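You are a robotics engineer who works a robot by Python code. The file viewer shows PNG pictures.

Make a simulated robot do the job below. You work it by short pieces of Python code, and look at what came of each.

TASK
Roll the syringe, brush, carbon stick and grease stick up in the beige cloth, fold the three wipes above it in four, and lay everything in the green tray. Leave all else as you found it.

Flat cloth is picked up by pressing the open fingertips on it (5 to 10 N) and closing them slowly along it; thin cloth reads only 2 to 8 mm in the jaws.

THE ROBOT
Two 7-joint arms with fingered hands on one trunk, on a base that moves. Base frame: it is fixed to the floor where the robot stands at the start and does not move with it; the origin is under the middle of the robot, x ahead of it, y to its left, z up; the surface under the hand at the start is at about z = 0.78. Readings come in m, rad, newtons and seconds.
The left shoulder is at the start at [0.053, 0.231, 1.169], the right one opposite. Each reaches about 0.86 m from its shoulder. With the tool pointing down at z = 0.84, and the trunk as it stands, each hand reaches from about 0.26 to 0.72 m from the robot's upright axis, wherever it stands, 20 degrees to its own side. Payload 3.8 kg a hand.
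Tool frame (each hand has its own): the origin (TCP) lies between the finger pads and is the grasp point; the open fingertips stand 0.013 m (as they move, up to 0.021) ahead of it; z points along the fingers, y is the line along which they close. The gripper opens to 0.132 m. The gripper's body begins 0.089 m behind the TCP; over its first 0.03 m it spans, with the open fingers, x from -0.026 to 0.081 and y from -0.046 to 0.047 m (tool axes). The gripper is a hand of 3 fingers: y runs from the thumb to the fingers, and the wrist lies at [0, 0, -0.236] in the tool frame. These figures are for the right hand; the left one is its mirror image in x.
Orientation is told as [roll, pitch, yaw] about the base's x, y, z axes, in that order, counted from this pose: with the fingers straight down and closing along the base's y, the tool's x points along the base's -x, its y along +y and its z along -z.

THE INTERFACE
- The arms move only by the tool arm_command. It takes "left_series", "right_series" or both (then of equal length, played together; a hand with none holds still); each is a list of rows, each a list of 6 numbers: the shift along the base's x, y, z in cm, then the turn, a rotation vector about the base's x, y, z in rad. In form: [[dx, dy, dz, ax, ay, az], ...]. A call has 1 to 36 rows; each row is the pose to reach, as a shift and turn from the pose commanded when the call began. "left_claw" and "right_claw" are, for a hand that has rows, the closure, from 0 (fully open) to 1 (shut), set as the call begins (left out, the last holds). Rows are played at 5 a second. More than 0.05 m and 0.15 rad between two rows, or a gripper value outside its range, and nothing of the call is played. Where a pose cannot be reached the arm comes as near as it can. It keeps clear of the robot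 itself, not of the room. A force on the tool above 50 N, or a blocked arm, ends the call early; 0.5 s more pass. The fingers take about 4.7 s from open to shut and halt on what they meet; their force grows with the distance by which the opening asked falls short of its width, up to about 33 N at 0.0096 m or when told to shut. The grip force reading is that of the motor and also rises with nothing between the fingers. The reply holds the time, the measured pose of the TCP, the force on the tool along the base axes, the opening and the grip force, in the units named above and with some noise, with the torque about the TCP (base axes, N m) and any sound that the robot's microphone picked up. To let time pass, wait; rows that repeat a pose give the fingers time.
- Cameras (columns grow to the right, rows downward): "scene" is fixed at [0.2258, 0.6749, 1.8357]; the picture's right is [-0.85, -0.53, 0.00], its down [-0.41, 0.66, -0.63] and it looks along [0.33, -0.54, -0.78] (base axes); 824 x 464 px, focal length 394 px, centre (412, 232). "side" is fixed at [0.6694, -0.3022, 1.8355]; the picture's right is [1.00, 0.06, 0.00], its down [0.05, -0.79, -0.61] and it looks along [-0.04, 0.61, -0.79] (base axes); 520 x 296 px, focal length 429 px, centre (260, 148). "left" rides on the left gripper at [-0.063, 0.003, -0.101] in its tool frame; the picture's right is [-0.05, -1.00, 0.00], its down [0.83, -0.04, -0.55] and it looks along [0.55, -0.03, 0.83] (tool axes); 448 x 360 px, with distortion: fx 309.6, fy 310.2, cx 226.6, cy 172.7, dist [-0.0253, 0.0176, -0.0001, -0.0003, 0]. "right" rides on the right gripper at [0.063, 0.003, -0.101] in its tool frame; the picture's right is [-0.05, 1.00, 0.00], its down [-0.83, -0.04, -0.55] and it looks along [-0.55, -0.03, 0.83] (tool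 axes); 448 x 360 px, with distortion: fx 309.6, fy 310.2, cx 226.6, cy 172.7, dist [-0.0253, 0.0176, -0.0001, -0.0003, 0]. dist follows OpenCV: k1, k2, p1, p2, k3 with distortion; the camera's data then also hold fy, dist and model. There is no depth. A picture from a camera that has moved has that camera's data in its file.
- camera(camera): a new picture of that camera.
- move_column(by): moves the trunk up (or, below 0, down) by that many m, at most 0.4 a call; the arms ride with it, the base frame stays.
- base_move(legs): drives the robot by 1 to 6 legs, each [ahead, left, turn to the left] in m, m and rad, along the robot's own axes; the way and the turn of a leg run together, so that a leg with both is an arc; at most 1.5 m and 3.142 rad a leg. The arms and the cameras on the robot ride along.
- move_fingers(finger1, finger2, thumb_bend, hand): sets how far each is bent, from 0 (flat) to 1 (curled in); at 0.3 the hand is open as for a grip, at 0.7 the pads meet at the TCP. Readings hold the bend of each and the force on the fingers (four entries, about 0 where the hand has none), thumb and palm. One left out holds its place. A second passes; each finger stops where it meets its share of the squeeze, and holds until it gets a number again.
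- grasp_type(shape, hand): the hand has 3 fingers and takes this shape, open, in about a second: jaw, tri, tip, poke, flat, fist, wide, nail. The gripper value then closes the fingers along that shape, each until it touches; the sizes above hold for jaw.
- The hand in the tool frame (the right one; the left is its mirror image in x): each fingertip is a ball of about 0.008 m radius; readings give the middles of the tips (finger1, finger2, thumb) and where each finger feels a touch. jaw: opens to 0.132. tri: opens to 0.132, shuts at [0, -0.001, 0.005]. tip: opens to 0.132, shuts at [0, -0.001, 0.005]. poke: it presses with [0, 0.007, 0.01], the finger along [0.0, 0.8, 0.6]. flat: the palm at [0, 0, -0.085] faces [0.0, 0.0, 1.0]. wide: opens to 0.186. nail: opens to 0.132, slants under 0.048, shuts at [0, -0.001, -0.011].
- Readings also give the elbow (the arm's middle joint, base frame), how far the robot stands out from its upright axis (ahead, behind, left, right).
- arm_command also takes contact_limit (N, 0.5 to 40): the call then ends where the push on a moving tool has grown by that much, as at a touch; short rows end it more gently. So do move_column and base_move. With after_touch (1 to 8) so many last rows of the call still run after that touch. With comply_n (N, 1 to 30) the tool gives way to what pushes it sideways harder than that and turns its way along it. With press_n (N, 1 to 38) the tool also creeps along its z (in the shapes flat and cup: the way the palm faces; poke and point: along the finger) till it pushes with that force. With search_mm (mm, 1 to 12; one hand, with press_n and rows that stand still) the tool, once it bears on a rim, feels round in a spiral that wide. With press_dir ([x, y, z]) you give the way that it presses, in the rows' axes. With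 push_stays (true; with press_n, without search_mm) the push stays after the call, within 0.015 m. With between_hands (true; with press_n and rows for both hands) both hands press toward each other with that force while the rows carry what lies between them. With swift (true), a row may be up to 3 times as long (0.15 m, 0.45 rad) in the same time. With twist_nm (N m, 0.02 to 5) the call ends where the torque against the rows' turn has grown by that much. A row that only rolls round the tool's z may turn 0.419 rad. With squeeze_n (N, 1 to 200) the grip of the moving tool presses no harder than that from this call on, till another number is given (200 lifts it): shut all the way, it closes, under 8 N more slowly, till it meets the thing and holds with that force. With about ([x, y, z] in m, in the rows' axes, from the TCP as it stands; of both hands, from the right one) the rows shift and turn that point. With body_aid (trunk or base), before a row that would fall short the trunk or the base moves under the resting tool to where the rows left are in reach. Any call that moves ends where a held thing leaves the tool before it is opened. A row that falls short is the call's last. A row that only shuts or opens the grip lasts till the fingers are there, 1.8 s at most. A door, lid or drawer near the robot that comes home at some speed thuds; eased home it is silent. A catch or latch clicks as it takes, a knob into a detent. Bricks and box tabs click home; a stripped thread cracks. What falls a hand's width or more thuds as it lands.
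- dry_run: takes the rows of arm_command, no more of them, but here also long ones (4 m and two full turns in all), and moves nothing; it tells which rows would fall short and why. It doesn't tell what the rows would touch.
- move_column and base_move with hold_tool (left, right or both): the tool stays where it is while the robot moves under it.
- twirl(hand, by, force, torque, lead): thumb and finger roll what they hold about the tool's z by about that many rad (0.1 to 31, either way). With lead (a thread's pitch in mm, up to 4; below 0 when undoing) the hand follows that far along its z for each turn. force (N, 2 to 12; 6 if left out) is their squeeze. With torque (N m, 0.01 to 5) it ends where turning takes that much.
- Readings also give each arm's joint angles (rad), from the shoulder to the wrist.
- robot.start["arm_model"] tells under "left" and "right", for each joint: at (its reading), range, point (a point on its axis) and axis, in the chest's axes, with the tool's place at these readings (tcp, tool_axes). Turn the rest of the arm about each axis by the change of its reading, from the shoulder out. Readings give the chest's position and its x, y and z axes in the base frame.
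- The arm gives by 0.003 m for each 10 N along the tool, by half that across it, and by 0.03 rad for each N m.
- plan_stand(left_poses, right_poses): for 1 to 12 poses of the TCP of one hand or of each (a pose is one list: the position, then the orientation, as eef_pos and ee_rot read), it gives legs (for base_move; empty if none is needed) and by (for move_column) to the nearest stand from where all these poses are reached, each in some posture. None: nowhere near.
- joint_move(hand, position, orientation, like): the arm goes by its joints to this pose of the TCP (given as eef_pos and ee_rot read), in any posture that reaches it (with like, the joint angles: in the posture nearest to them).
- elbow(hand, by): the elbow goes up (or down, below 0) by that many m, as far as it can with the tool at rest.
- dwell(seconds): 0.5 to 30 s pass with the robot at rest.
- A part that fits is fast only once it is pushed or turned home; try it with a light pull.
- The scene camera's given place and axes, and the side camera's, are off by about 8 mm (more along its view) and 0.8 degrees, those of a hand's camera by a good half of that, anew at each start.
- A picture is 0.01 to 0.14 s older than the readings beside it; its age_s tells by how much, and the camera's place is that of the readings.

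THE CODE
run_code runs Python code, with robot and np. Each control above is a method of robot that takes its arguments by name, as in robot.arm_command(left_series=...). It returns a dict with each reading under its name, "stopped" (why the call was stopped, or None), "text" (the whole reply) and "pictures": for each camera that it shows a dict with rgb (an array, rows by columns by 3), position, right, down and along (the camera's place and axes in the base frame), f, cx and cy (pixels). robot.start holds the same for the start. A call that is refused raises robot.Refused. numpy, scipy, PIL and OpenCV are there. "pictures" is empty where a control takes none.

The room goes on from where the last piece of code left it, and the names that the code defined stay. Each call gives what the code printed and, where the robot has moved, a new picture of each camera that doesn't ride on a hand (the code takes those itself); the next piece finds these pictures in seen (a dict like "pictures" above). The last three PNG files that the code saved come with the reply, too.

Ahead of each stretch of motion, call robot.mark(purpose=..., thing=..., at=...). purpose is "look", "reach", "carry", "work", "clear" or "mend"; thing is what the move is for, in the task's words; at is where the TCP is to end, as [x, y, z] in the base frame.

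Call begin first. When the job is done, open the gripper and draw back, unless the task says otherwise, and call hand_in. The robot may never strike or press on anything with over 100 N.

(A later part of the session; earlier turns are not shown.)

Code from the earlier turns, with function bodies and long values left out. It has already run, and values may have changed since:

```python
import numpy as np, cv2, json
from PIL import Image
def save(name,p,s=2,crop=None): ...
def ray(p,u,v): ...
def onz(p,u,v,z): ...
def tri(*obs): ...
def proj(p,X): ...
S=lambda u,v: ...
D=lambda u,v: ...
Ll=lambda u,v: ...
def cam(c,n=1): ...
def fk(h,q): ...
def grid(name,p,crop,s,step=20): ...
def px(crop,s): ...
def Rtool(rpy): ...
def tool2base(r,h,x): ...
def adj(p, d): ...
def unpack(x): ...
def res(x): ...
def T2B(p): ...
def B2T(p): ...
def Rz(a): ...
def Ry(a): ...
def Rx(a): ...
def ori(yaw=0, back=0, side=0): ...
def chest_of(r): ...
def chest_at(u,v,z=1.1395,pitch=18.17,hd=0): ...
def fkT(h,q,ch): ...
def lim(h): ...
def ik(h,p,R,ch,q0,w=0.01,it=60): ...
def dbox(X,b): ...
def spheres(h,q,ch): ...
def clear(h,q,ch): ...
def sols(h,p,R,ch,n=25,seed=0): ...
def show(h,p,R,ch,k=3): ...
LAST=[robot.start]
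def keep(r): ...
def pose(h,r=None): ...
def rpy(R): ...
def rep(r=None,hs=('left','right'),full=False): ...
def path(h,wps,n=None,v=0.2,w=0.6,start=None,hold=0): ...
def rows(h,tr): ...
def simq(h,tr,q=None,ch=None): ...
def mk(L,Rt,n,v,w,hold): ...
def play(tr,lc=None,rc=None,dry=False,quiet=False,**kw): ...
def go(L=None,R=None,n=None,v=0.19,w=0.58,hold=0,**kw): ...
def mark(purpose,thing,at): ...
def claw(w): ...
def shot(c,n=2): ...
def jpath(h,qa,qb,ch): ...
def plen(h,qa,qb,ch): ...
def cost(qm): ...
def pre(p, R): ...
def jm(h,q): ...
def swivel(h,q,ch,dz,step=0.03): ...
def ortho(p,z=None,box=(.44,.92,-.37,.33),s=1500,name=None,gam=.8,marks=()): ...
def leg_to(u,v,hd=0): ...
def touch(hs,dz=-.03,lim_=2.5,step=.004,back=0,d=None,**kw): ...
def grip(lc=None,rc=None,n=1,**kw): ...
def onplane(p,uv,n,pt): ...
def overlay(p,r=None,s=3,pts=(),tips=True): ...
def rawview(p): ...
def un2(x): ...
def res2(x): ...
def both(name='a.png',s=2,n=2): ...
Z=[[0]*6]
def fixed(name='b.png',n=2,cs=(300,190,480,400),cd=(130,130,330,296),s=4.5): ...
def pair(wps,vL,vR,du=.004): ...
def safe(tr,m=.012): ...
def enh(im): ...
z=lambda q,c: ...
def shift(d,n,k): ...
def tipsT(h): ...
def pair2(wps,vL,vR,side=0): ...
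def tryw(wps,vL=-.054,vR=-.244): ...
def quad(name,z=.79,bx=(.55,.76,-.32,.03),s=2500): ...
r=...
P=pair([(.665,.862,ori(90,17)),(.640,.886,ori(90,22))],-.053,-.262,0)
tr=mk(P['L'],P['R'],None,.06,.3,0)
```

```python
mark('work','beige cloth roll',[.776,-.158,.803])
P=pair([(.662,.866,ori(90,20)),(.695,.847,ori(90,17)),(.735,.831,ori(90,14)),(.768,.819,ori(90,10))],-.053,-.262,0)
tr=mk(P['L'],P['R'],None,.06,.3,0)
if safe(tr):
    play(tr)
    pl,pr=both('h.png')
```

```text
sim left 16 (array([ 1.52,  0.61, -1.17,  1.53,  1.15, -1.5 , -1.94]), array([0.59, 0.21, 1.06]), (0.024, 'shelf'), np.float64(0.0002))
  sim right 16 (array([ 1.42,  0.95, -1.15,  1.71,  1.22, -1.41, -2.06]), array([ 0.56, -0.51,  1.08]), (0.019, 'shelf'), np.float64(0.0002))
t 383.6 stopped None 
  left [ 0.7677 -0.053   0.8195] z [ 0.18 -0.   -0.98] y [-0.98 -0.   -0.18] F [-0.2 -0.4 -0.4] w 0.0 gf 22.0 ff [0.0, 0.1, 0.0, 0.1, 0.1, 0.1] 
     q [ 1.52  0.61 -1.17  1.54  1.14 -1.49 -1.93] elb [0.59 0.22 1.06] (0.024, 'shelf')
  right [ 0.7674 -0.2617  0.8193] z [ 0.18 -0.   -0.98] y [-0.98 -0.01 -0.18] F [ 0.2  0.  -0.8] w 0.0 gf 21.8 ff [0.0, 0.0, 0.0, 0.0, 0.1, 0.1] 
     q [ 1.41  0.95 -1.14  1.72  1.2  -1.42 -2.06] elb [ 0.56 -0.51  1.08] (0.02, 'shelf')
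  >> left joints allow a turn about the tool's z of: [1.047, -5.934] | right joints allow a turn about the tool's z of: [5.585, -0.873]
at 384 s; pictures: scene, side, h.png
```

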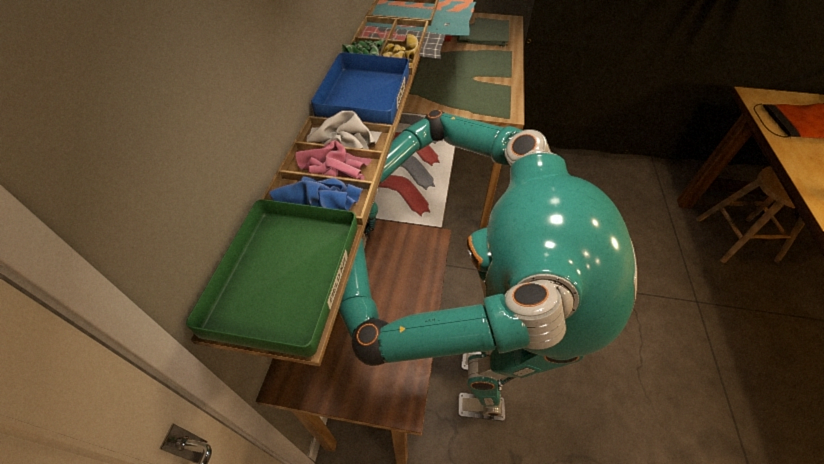

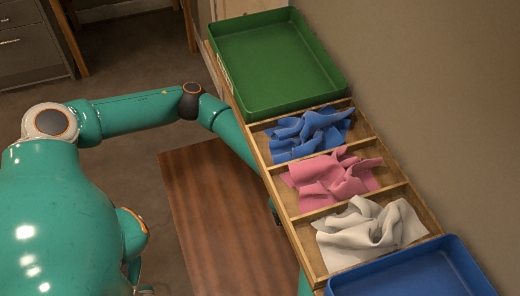

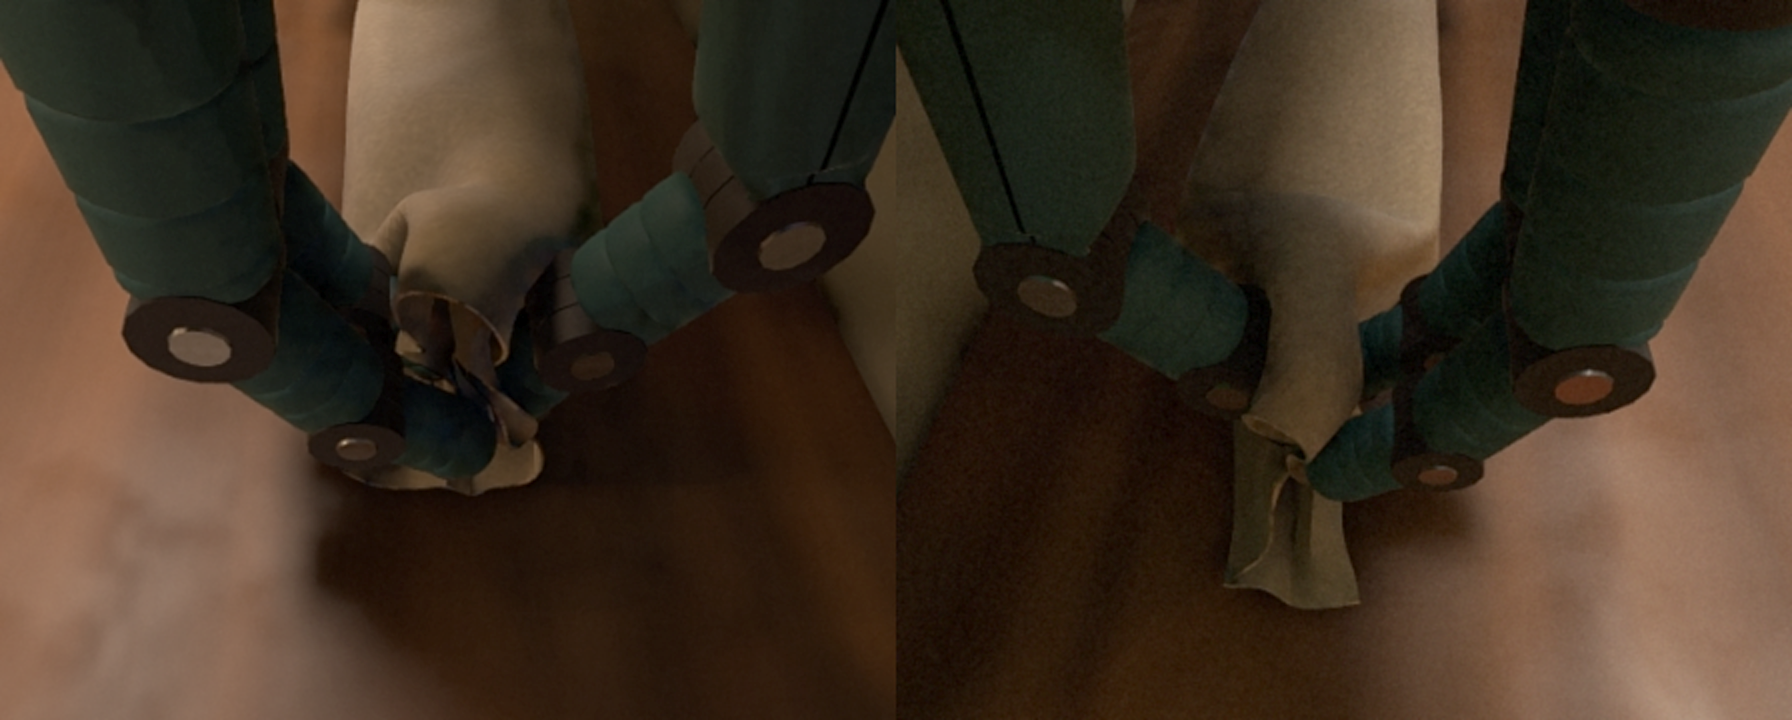

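```python
P=pair([(.775,.811,ori(90,7)),(.778,.805,ori(90,4))],-.053,-.262,0)
go(**P,v=.04,quiet=True)
mark('clear','beige cloth roll',[.76,0.01,.83])
grip(lc=claw(.06),rc=claw(.06),n=4)
pl,pr=both('g.png',n=1)
tr=mk([([.778,-.04,.812],ori(90,6)),([.775,-.005,.826],ori(90,12)),([.765,.015,.835],ori(90,17))],[([.778,-.275,.812],ori(90,6)),([.773,-.305,.826],ori(90,13)),([.76,-.322,.835],ori(90,19))],None,.08,.4,0)
if safe(tr):
    play(tr)
    pl,pr=both('h.png',n=3);quad('a.png',z=.80,bx=(.68,.88,-.33,.02))
```

```text
t 386.7 stopped None 
  left [ 0.7783 -0.0527  0.8045] z [ 0.07 -0.01 -1.  ] y [-1.   -0.   -0.07] F [-0.1 -0.3  0.1] w 0.06 gf 0.1 ff [0.0, 0.0, 0.1, 0.0, 0.0, 0.0] 
     q [ 1.52  0.55 -1.16  1.34  1.24 -1.5  -2.07] elb [0.59 0.2  1.06] (0.029, 'shelf')
  right [ 0.7783 -0.2624  0.8052] z [ 0.06 -0.   -1.  ] y [-1.    0.   -0.06] F [ 0.4 -0.4  0.1] w 0.0592 gf 0.1 ff [0.0, 0.0, 0.0, 0.1, 0.0, 0.1] 
     q [ 1.43  0.88 -1.15  1.53  1.31 -1.45 -2.18] elb [ 0.57 -0.49  1.07] (0.022, 'shelf')
  >> left joints allow a turn about the tool's z of: [0.873, -6.109] | right joints allow a turn about the tool's z of: [5.585, -0.873]
  sim left 7 (array([ 1.45,  0.83, -1.15,  1.78,  1.06, -1.46, -1.9 ]), array([0.57, 0.29, 1.07]), (0.02, 'shelf'), np.float64(0.0001))
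  sim right 7 (array([ 1.32,  1.17, -1.11,  1.93,  1.1 , -1.31, -2.03]), array([ 0.51, -0.56,  1.1 ]), (0.017, 'shelf'), np.float64(0.0002))
t 388.6 stopped None 
  left [0.7644 0.0148 0.8349] z [ 0.29  0.   -0.96] y [-0.96  0.   -0.29] F [-0.3  0.   0. ] w 0.06 gf 0.1 ff [0.0, 0.1, 0.1, 0.1, 0.0, 0.0] 
     q [ 1.44  0.83 -1.15  1.78  1.06 -1.46 -1.9 ] elb [0.57 0.28 1.07] (0.021, 'shelf')
  right [ 0.7598 -0.3217  0.8352] z [ 0.32  0.   -0.95] y [-0.95  0.   -0.32] F [ 0.   0.  -0.7] w 0.0592 gf 0.0 ff [0.0, 0.1, 0.0, 0.0, 0.0, 0.0] 
     q [ 1.32  1.17 -1.12  1.93  1.1  -1.29 -2.03] elb [ 0.51 -0.56  1.1 ] (0.02, 'shelf')
  >> left joints allow a turn about the tool's z of: [1.222, -5.585] | right joints allow a turn about the tool's z of: [5.76, -1.047]
at 389 s; pictures: scene, side, g.png, h.png, a.png
```

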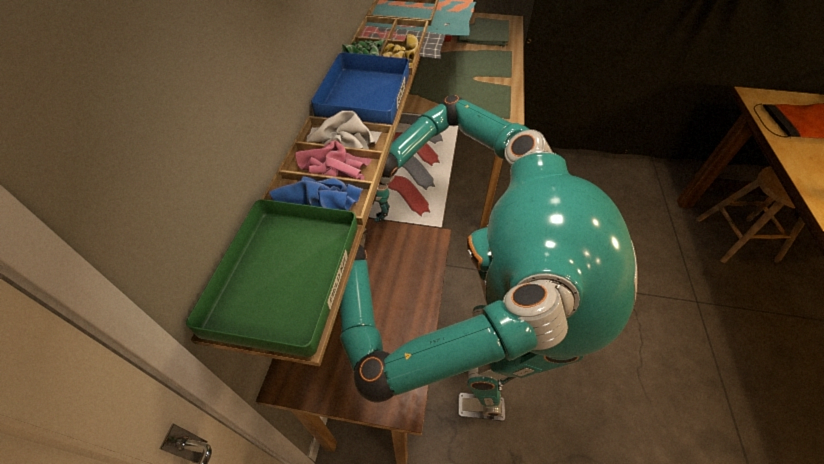

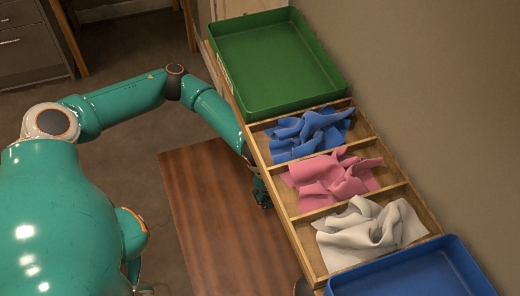

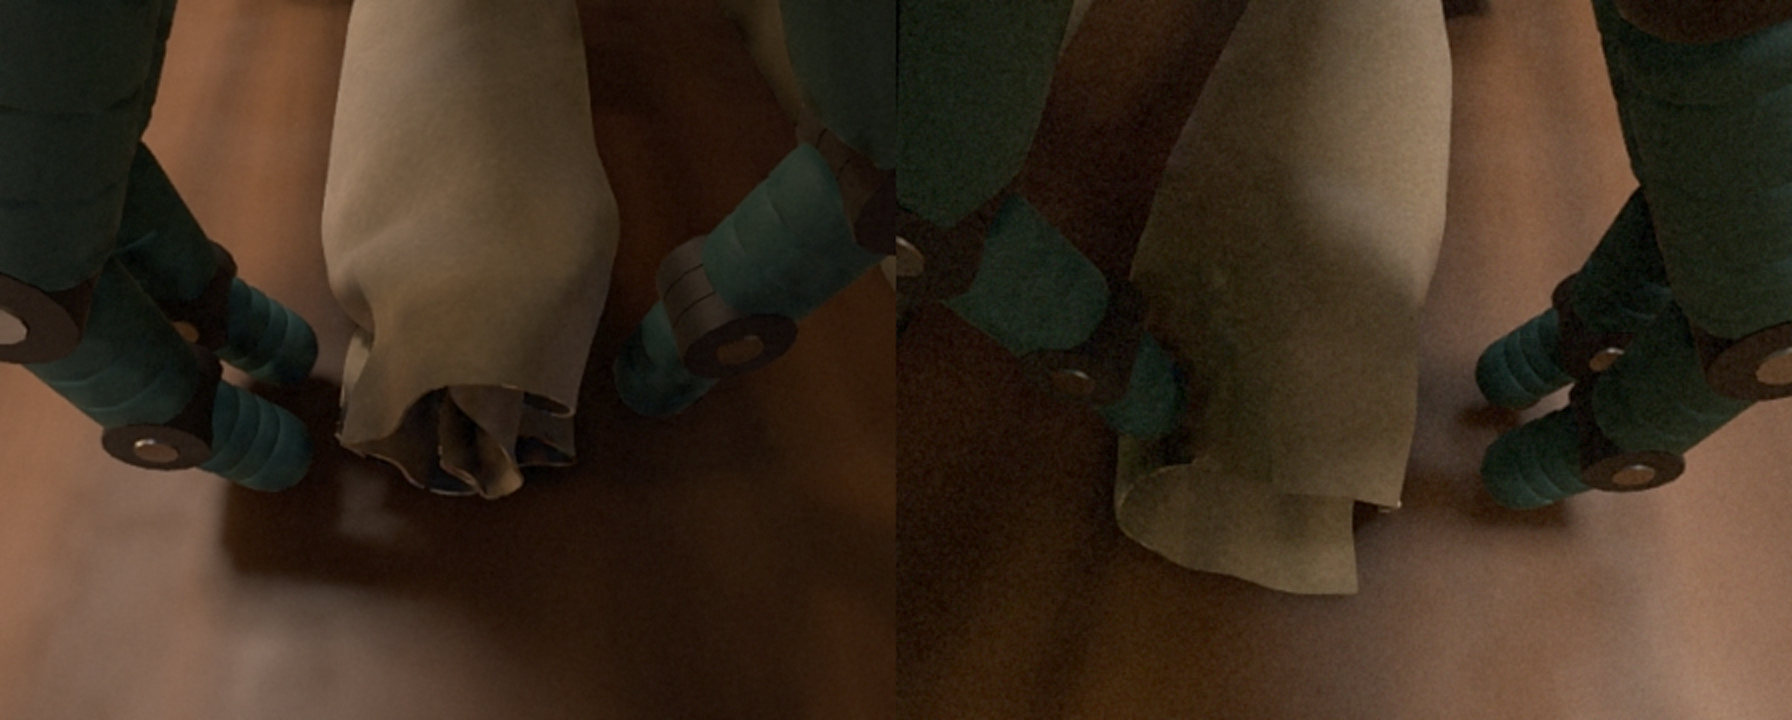

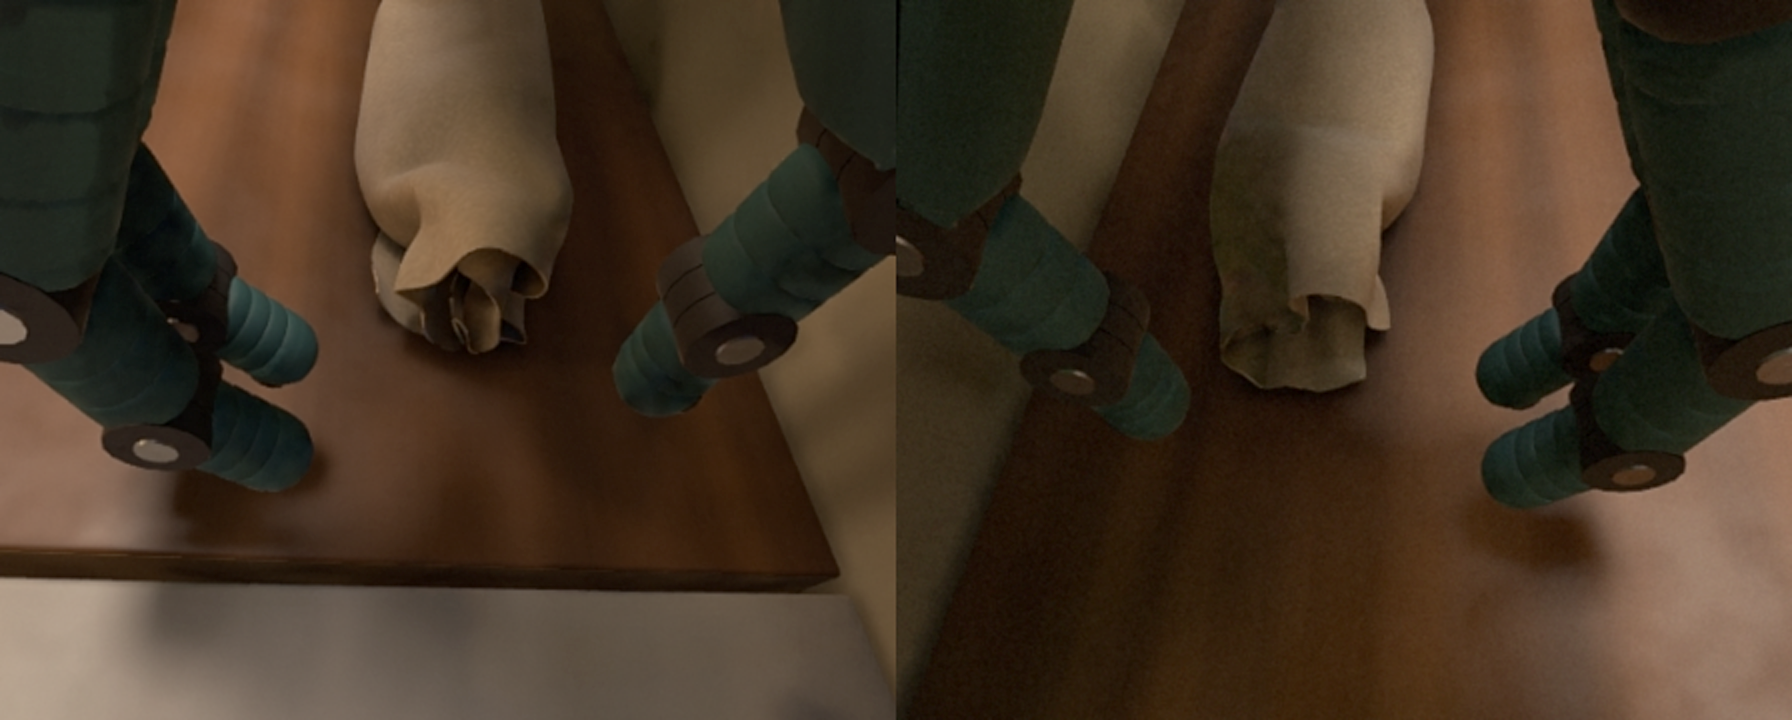

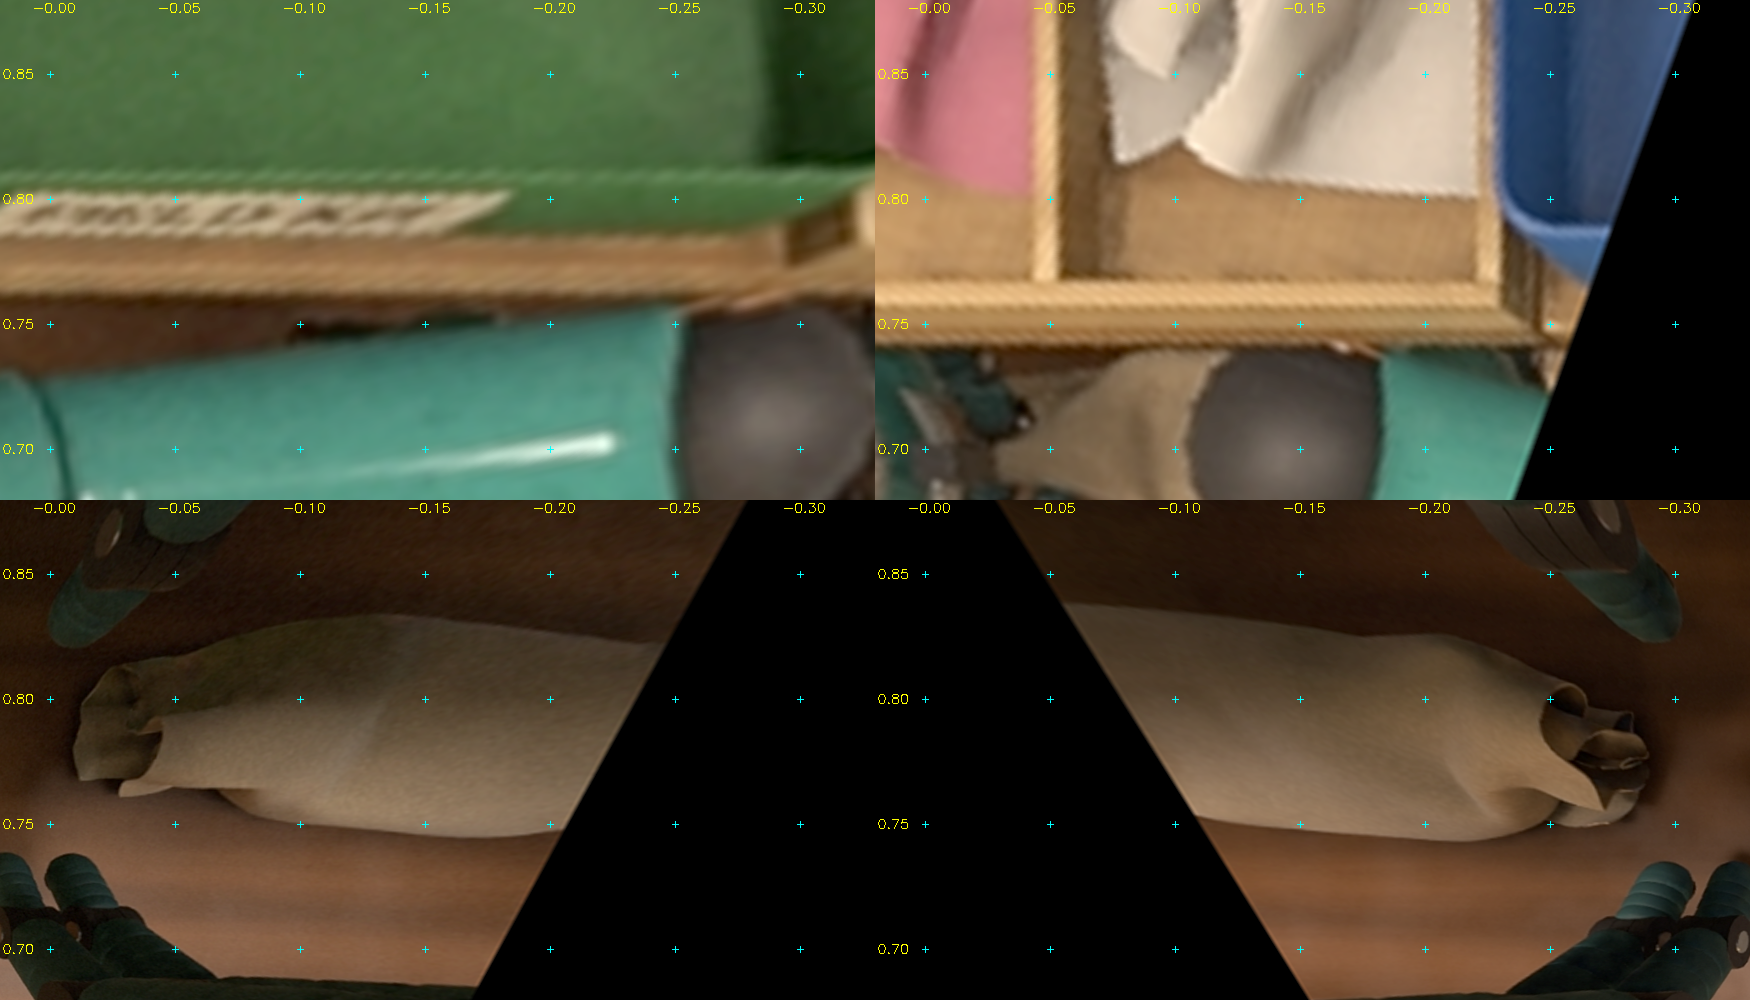

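```python
a=shot('scene',8);b=shot('side',8)
SC0,SD0=a,b
def crop(p,box,s,name=None,gam=.8):
    im=cv2.resize(p['rgb'][box[1]:box[3],box[0]:box[2]].astype(np.uint8),None,fx=s,fy=s,interpolation=cv2.INTER_CUBIC)
    im=(255*(im/255.)**gam).astype(np.uint8)
    if name: Image.fromarray(im).save(name)
    return im
crop(b,(245,90,450,290),7,'a.png');crop(a,(260,100,400,225),10,'b.png')
A=ortho(a,1.175,box=(.64,.92,-.37,.03),s=2200);B=ortho(b,1.175,box=(.64,.92,-.37,.03),s=2200)
Image.fromarray(np.hstack([A,B])).save('c.png')
print(a['position'],b['position'])
```

```text
[0.463  0.5334 1.8341] [ 0.4988 -0.5423  1.8371]
at 389 s; pictures: a.png, b.png, c.png
```

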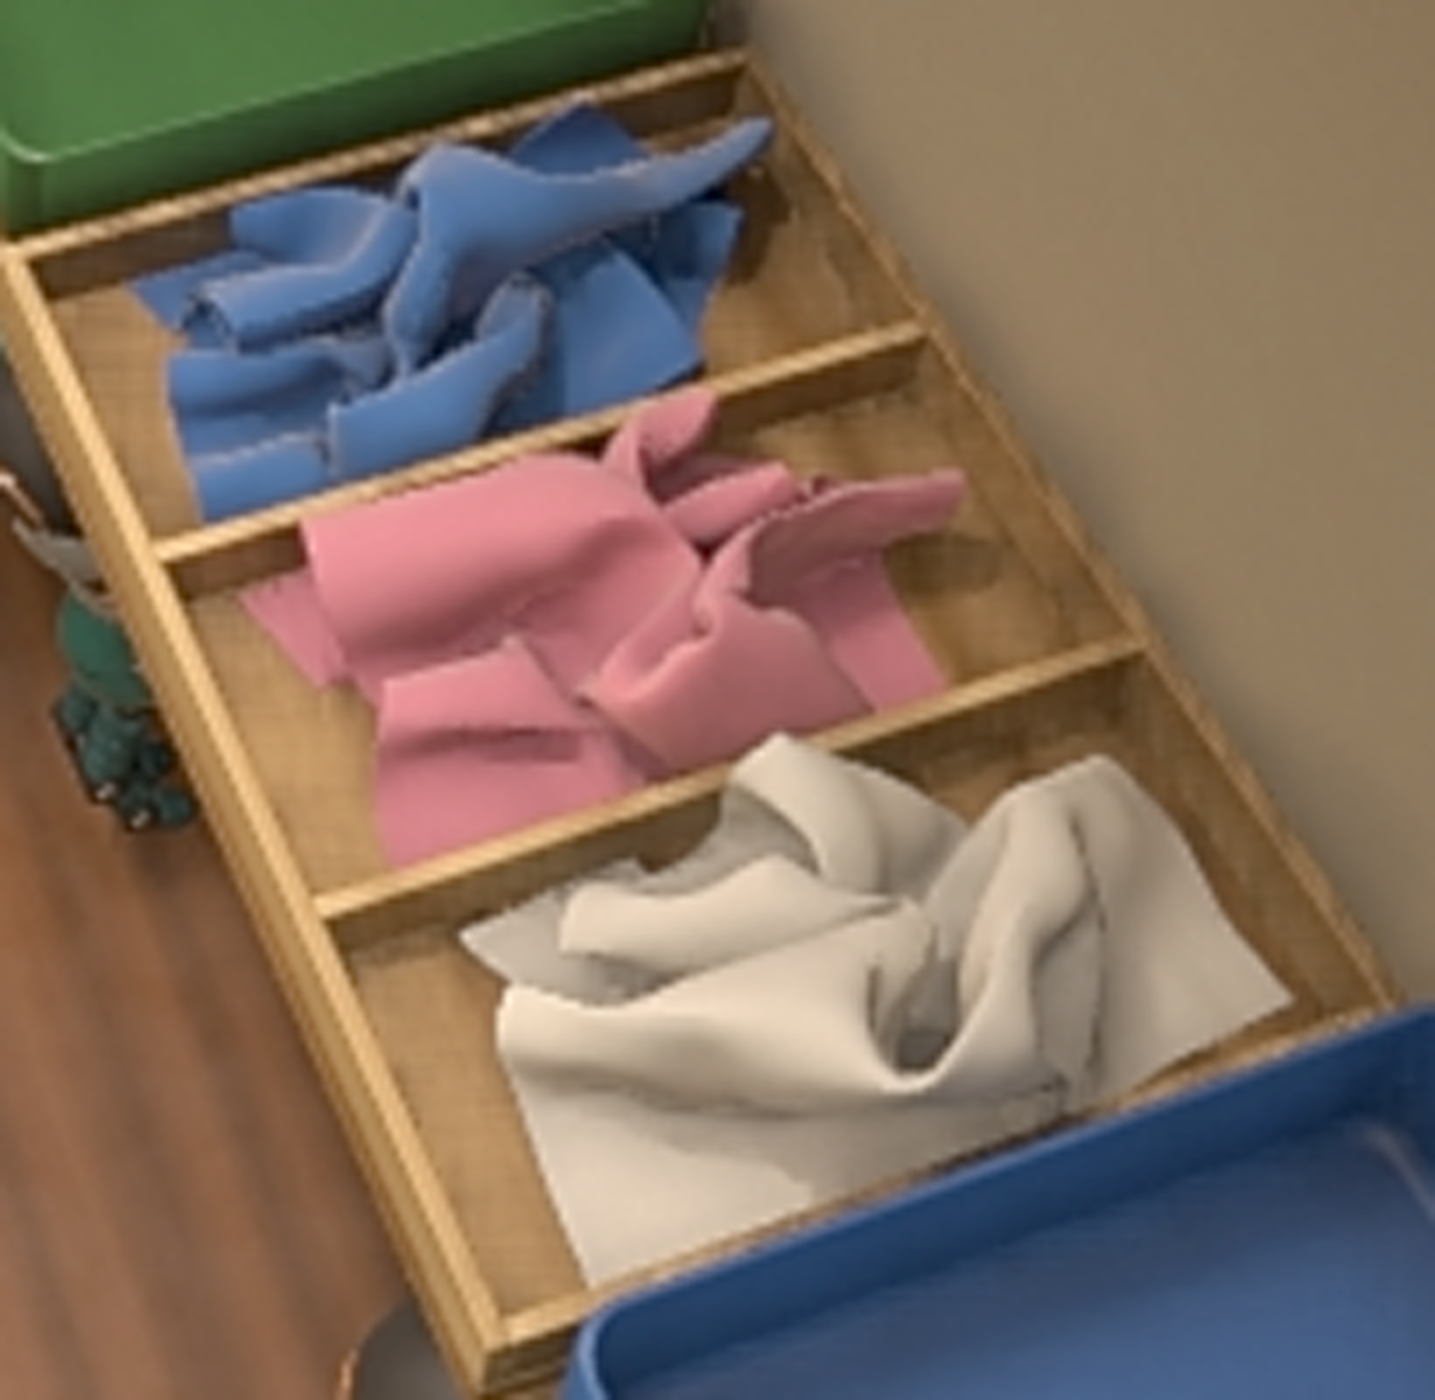

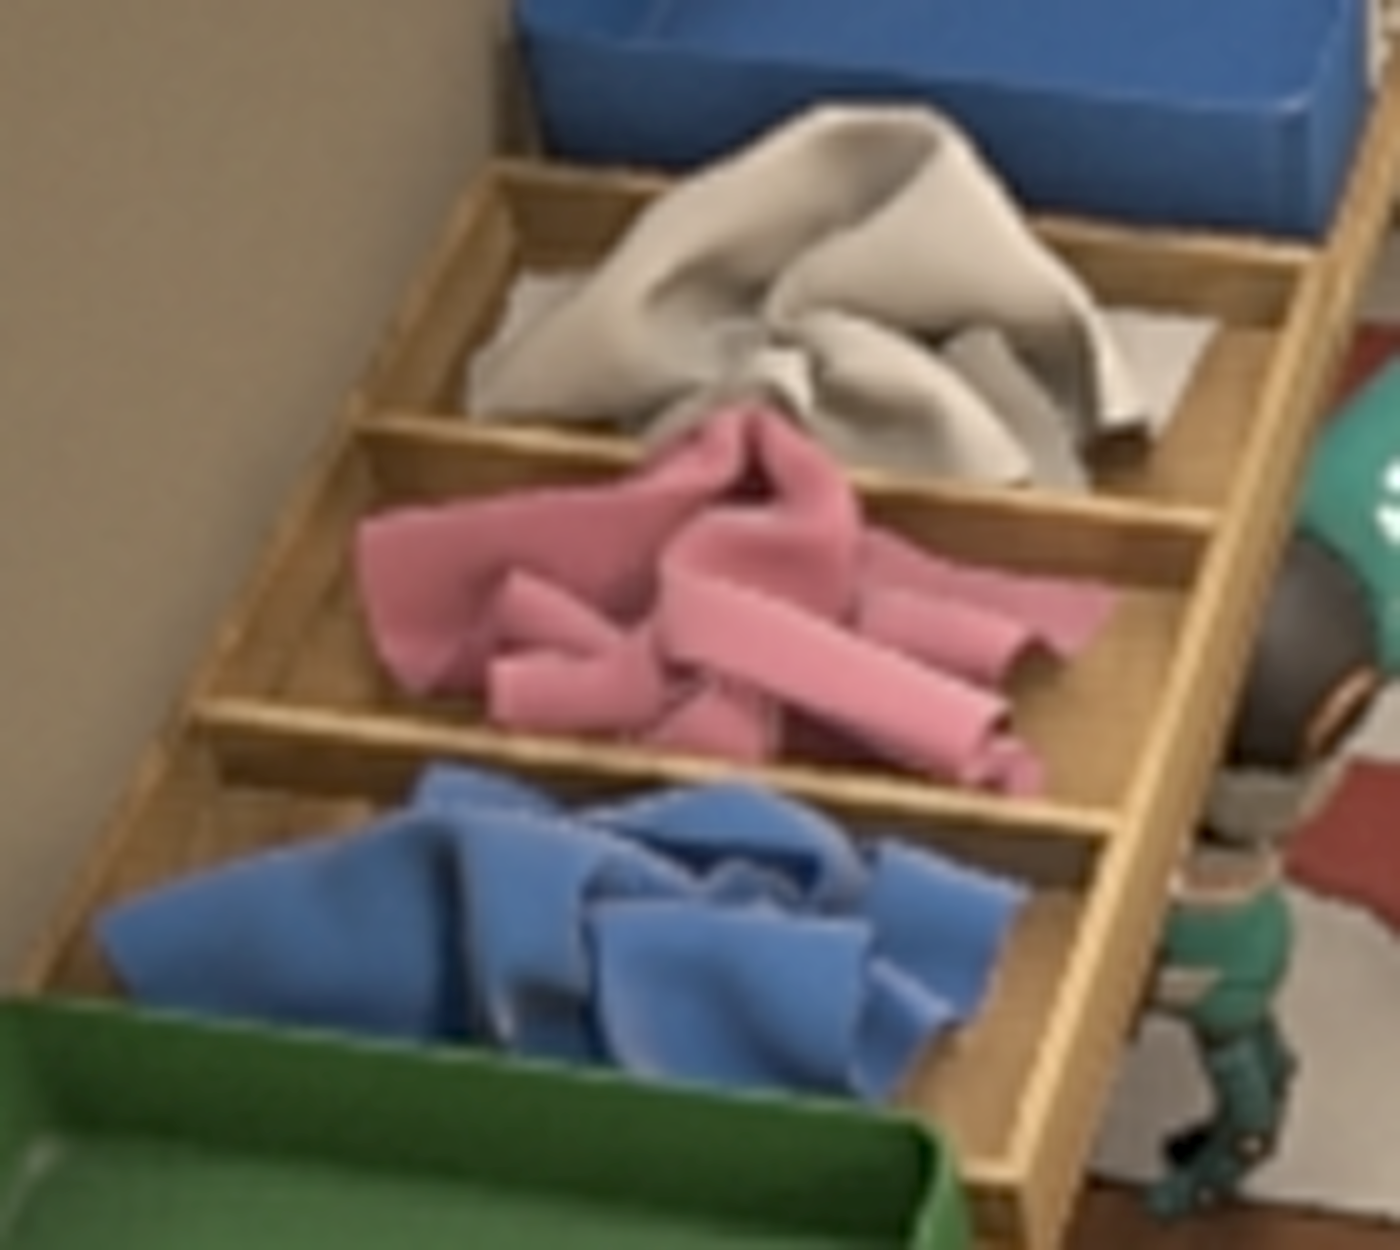

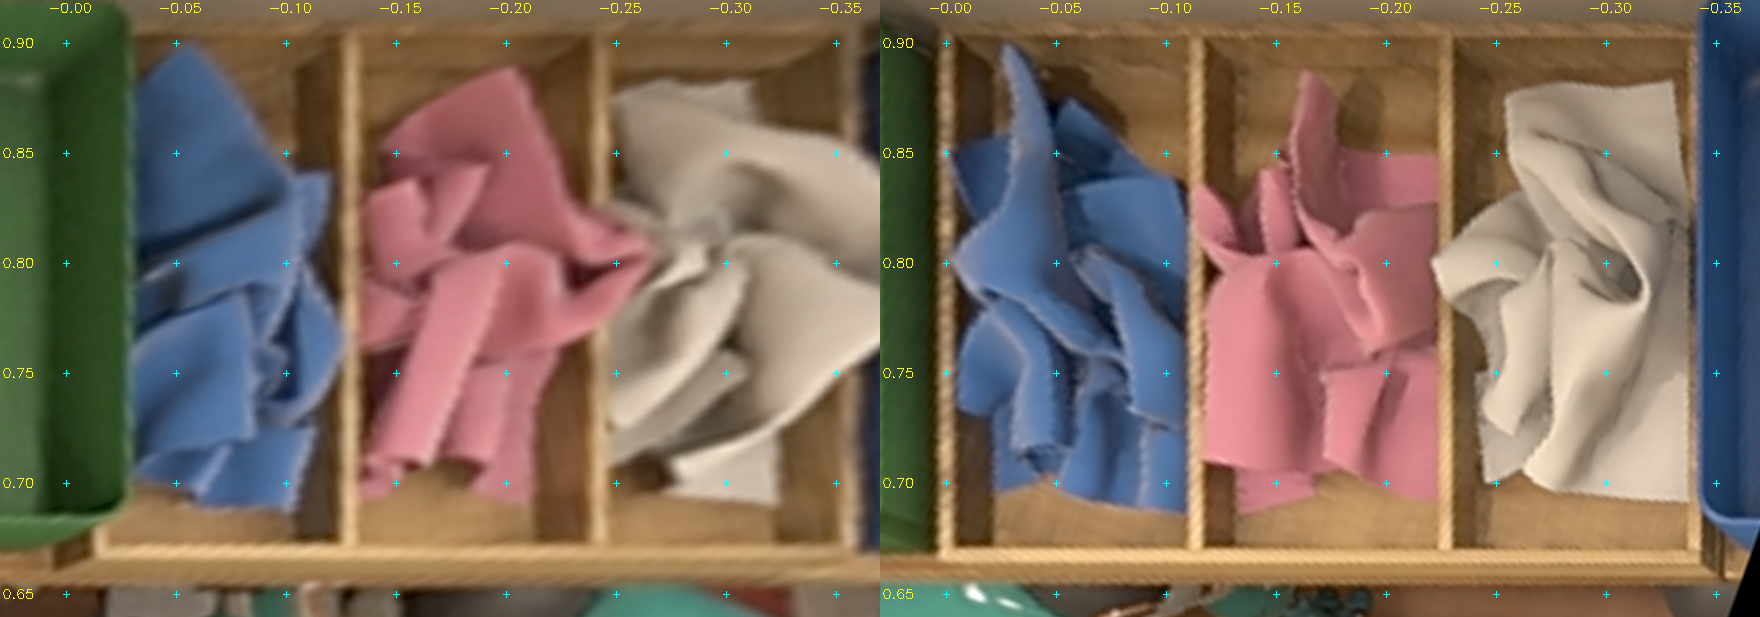

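```python
ch0=chest_of(LAST[0]);chU=(ch0[0]+[0,0,.045],ch0[1])
for ch,nm in((ch0,'now'),(chU,'up')):
  print(nm)
  for h,p,yaws in(('left',[.71,-.04,1.177],(90,180)),('right',[.71,-.21,1.177],(90,0))):
    sg=1 if h=='left' else -1
    for yaw in yaws:
        out=[]
        for b,s in((0,0),(10,0),(20,0),(30,0),(0,10),(0,20),(0,30),(10,10),(15,15)):
            o=sols(h,p,ori(yaw,b,sg*s),ch,n=8)
            out.append(((b,s),len(o),np.round(fkT(h,o[0],ch)[2][3][2],2).item() if o else None))
        print(' ',h,yaw,out)
```

```text
now
  left 90 [((0, 0), 6, 1.28), ((10, 0), 6, 1.27), ((20, 0), 6, 1.26), ((30, 0), 6, 1.24), ((0, 10), 8, 1.24), ((0, 20), 7, 1.2), ((0, 30), 7, 1.15), ((10, 10), 8, 1.23), ((15, 15), 7, 1.2)]
  left 180 [((0, 0), 7, 1.28), ((10, 0), 4, 1.27), ((20, 0), 3, 1.26), ((30, 0), 3, 1.25), ((0, 10), 7, 1.24), ((0, 20), 7, 1.2), ((0, 30), 7, 1.15), ((10, 10), 7, 1.23), ((15, 15), 4, 1.2)]
  right 90 [((0, 0), 7, 1.28), ((10, 0), 7, 1.27), ((20, 0), 6, 1.25), ((30, 0), 6, 1.24), ((0, 10), 7, 1.24), ((0, 20), 7, 1.2), ((0, 30), 7, 1.15), ((10, 10), 8, 1.22), ((15, 15), 8, 1.19)]
  right 0 [((0, 0), 7, 1.28), ((10, 0), 7, 1.27), ((20, 0), 4, 1.25), ((30, 0), 3, 1.24), ((0, 10), 7, 1.24), ((0, 20), 7, 1.2), ((0, 30), 7, 1.15), ((10, 10), 7, 1.22), ((15, 15), 7, 1.19)]
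up
  left 90 [((0, 0), 7, 1.29), ((10, 0), 6, 1.27), ((20, 0), 6, 1.26), ((30, 0), 6, 1.25), ((0, 10), 8, 1.24), ((0, 20), 8, 1.2), ((0, 30), 7, 1.15), ((10, 10), 7, 1.23), ((15, 15), 7, 1.2)]
  left 180 [((0, 0), 7, 1.29), ((10, 0), 3, 1.28), ((20, 0), 3, 1.27), ((30, 0), 3, 1.26), ((0, 10), 7, 1.24), ((0, 20), 7, 1.2), ((0, 30), 7, 1.15), ((10, 10), 4, 1.23), ((15, 15), 4, 1.2)]
  right 90 [((0, 0), 7, 1.29), ((10, 0), 8, 1.27), ((20, 0), 6, 1.25), ((30, 0), 6, 1.24), ((0, 10), 7, 1.24), ((0, 20), 7, 1.2), ((0, 30), 7, 1.15), ((10, 10), 8, 1.23), ((15, 15), 8, 1.19)]
  right 0 [((0, 0), 7, 1.29), ((10, 0), 7, 1.27), ((20, 0), 3, 1.26), ((30, 0), 3, 1.24), ((0, 10), 7, 1.24), ((0, 20), 7, 1.2), ((0, 30), 7, 1.16), ((10, 10), 7, 1.23), ((15, 15), 7, 1.2)]
at 389 s; pictures: none, as the robot has not moved
```

```python
def trace(h,wps,q=None,ch=None,start=None,v=.2,w=.6,every=4):
    ch=ch or chest_of(LAST[0]);q=np.array(LAST[0][h+'_joint angles']) if q is None else q
    t=path(h,wps,None,v,w,start=start);worst=(9,'')
    for i,(p,R) in enumerate(t):
        q,e=ik(h,p,R,ch,q);c=clear(h,q,ch);worst=min(worst,c)
        if every and (i%every==0 or i==len(t)-1 or e>.002): print('  ',i,np.round(p,3),np.round(q,2),'elb',np.round(fkT(h,q,ch)[2][3],2),c,round(e,4))
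    print(h,len(t),'worst',worst);return q,t
for yawL,yawR in((90,90),(180,0)):
    qL,_=trace('left',[([.66,.02,.85],ori(90,20)),([.56,.02,.90],ori(90,12)),([.545,.02,1.05],ori((90+yawL)/2,8)),([.56,.01,1.22],ori(yawL,5)),([.63,-.01,1.26],ori(yawL,2)),([.71,-.04,1.24],ori(yawL)),([.71,-.04,1.177],ori(yawL))])
    qR,_=trace('right',[([.66,-.32,.85],ori(90,20)),([.56,-.30,.90],ori(90,12)),([.545,-.28,1.05],ori((90+yawR)/2,8)),([.56,-.26,1.22],ori(yawR,5)),([.63,-.24,1.26],ori(yawR,2)),([.71,-.21,1.24],ori(yawR)),([.71,-.21,1.177],ori(yawR))])
```

```text
0 [0.759 0.015 0.835] [ 1.44  0.84 -1.15  1.8   1.06 -1.46 -1.89] elb [0.57 0.29 1.07] (0.021, 'shelf') 0.0
   4 [0.644 0.02  0.854] [ 1.38  0.94 -1.15  2.28  1.   -1.62 -1.56] elb [0.55 0.32 1.07] (0.064, 'shelf') 0.0
   8 [0.551 0.02  0.947] [ 1.47  0.9  -0.86  2.49  1.46 -1.89 -1.33] elb [0.56 0.3  1.1 ] (0.045, 'shelf') 0.0
   12 [0.547 0.019 1.111] [ 1.87  0.95 -0.67  2.25  2.   -1.99 -1.34] elb [0.57 0.28 1.22] (0.036, 'shelf') 0.0
   16 [0.583 0.003 1.244] [ 2.36  1.01 -1.02  1.74  2.2  -1.99 -1.68] elb [0.52 0.26 1.34] (0.117, 'tray') 0.0
   20 [ 0.71  -0.04   1.231] [ 2.4   0.75 -1.29  1.16  2.04 -1.96 -2.1 ] elb [0.55 0.18 1.34] (0.082, 'tray') 0.0
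   23 [ 0.71  -0.04   1.177] [ 2.31  0.8  -1.31  1.33  2.02 -1.85 -2.03] elb [0.56 0.2  1.32] (0.033, 'tray') 0.0001
left 24 worst (0.021, 'shelf')
   0 [ 0.754 -0.322  0.835] [ 1.32  1.18 -1.12  1.95  1.1  -1.3  -2.01] elb [ 0.51 -0.57  1.1 ] (0.022, 'shelf') 0.0
   4 [ 0.639 -0.318  0.855] [ 1.25  1.34 -1.1   2.39  1.05 -1.39 -1.74] elb [ 0.47 -0.6   1.12] (0.066, 'shelf') 0.0
   6 [ 0.567 -0.303  0.89 ] [ 0.88  0.99 -0.45  2.49  1.17 -1.99 -1.81] elb [ 0.46 -0.56  0.99] (0.081, 'shelf') 0.0176
   7 [ 0.556 -0.297  0.914] [ 0.97  1.07 -0.43  2.49  1.37 -1.99 -1.7 ] elb [ 0.48 -0.57  1.03] (0.073, 'shelf') 0.1095
   8 [ 0.551 -0.292  0.949] [ 0.98  0.83 -0.22  2.49  1.46 -1.99 -1.62] elb [ 0.5  -0.52  0.98] (0.072, 'shelf') 0.0288
   9 [ 0.547 -0.287  0.989] [ 1.13  0.86 -0.23  2.49  1.64 -1.99 -1.49] elb [ 0.53 -0.52  1.02] (0.077, 'shelf') 0.013
   12 [ 0.547 -0.274  1.111] [ 1.76  1.19 -0.56  2.31  2.07 -1.99 -1.49] elb [ 0.53 -0.54  1.21] (0.072, 'shelf') 0.0
   16 [ 0.583 -0.252  1.244] [ 2.38  1.21 -1.09  1.81  2.24 -1.99 -1.79] elb [ 0.5  -0.51  1.34] (0.139, 'shelf') 0.0
   20 [ 0.71  -0.21   1.231] [ 2.39  0.93 -1.34  1.28  2.07 -1.96 -2.14] elb [ 0.54 -0.42  1.34] (0.107, 'shelf') 0.0
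   23 [ 0.71  -0.21   1.177] [ 2.31  0.98 -1.35  1.45  2.05 -1.84 -2.09] elb [ 0.55 -0.44  1.32] (0.053, 'shelf') 0.0001
right 24 worst (0.022, 'shelf')
   0 [0.76  0.015 0.835] [ 1.44  0.83 -1.15  1.8   1.06 -1.46 -1.89] elb [0.57 0.29 1.07] (0.021, 'shelf') 0.0
   4 [0.66 0.02 0.85] [ 1.38  0.93 -1.16  2.23  0.97 -1.6  -1.59] elb [0.55 0.32 1.07] (0.057, 'shelf') 0.0
   8 [0.555 0.02  0.921] [ 1.41  0.89 -0.92  2.49  1.35 -1.88 -1.23] elb [0.56 0.3  1.08] (0.057, 'shelf') 0.0002
   12 [0.546 0.02  1.008] [ 1.58  0.88 -0.71  2.44  1.7  -1.98 -0.71] elb [0.57 0.29 1.13] (0.025, 'shelf') 0.0
   16 [0.546 0.019 1.105] [ 1.86  0.95 -0.68  2.26  1.99 -1.99 -0.29] elb [0.57 0.28 1.22] (0.034, 'shelf') 0.0
   20 [0.557 0.012 1.206] [ 2.2   1.02 -0.85  1.95  2.17 -1.99 -0.02] elb [0.54 0.28 1.31] (0.097, 'tray') 0.0
   24 [ 0.681 -0.029  1.254] [ 2.44  0.82 -1.26  1.26  2.09 -1.99 -0.46] elb [0.54 0.2  1.35] (0.102, 'tray') 0.0001
   28 [ 0.71  -0.04   1.183] [ 2.32  0.79 -1.3   1.32  2.02 -1.86 -0.46] elb [0.56 0.2  1.32] (0.038, 'tray') 0.0
   29 [ 0.71  -0.04   1.177] [ 2.31  0.8  -1.3   1.33  2.02 -1.85 -0.46] elb [0.56 0.2  1.32] (0.033, 'tray') 0.0001
left 30 worst (0.021, 'shelf')
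   0 [ 0.755 -0.322  0.835] [ 1.32  1.18 -1.12  1.95  1.1  -1.29 -2.01] elb [ 0.51 -0.57  1.1 ] (0.021, 'shelf') 0.0
   4 [ 0.656 -0.32   0.851] [ 1.25  1.33 -1.1   2.34  1.03 -1.37 -1.77] elb [ 0.48 -0.6   1.12] (0.059, 'shelf') 0.0
   6 [ 0.576 -0.306  0.883] [ 0.83  0.97 -0.43  2.49  1.1  -1.99 -1.86] elb [ 0.46 -0.56  0.98] (0.084, 'shelf') 0.0128
   7 [ 0.559 -0.299  0.902] [ 0.95  1.01 -0.48  2.49  1.26 -1.99 -1.74] elb [ 0.48 -0.56  1.01] (0.077, 'shelf') 0.02
   8 [ 0.555 -0.296  0.922] [ 0.88  0.8  -0.23  2.49  1.3  -1.99 -1.6 ] elb [ 0.48 -0.52  0.96] (0.073, 'shelf') 0.0307
   9 [ 0.552 -0.292  0.943] [ 1.11  1.1  -0.44  2.49  1.52 -1.99 -1.37] elb [ 0.5  -0.57  1.06] (0.071, 'shelf') 0.114
   10 [ 0.549 -0.29   0.964] [ 1.05  0.84 -0.23  2.49  1.54 -1.99 -1.2 ] elb [ 0.51 -0.52  1.  ] (0.073, 'shelf') 0.0276
   11 [ 0.547 -0.287  0.987] [ 1.12  0.86 -0.24  2.49  1.63 -1.99 -1.02] elb [ 0.53 -0.52  1.02] (0.077, 'shelf') 0.0139
   12 [ 0.546 -0.285  1.009] [ 1.37  1.13 -0.47  2.49  1.79 -1.99 -0.9 ] elb [ 0.52 -0.56  1.12] (0.077, 'shelf') 0.0631
   16 [ 0.546 -0.274  1.106] [ 1.74  1.19 -0.56  2.33  2.06 -1.99 -0.44] elb [ 0.53 -0.54  1.21] (0.071, 'shelf') 0.0
   20 [ 0.557 -0.263  1.207] [ 2.18  1.25 -0.86  2.02  2.23 -1.99 -0.14] elb [ 0.51 -0.53  1.3 ] (0.123, 'btray') 0.0
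   24 [ 0.682 -0.221  1.254] [ 2.44  0.99 -1.32  1.36  2.12 -1.99 -0.52] elb [ 0.53 -0.44  1.35] (0.13, 'shelf') 0.0001
   28 [ 0.71  -0.21   1.183] [ 2.32  0.97 -1.35  1.43  2.05 -1.85 -0.52] elb [ 0.55 -0.44  1.32] (0.059, 'shelf') 0.0
   29 [ 0.71  -0.21   1.177] [ 2.31  0.98 -1.35  1.45  2.05 -1.84 -0.51] elb [ 0.55 -0.44  1.32] (0.053, 'shelf') 0.0001
right 30 worst (0.021, 'shelf')
at 389 s; pictures: none, as the robot has not moved
```

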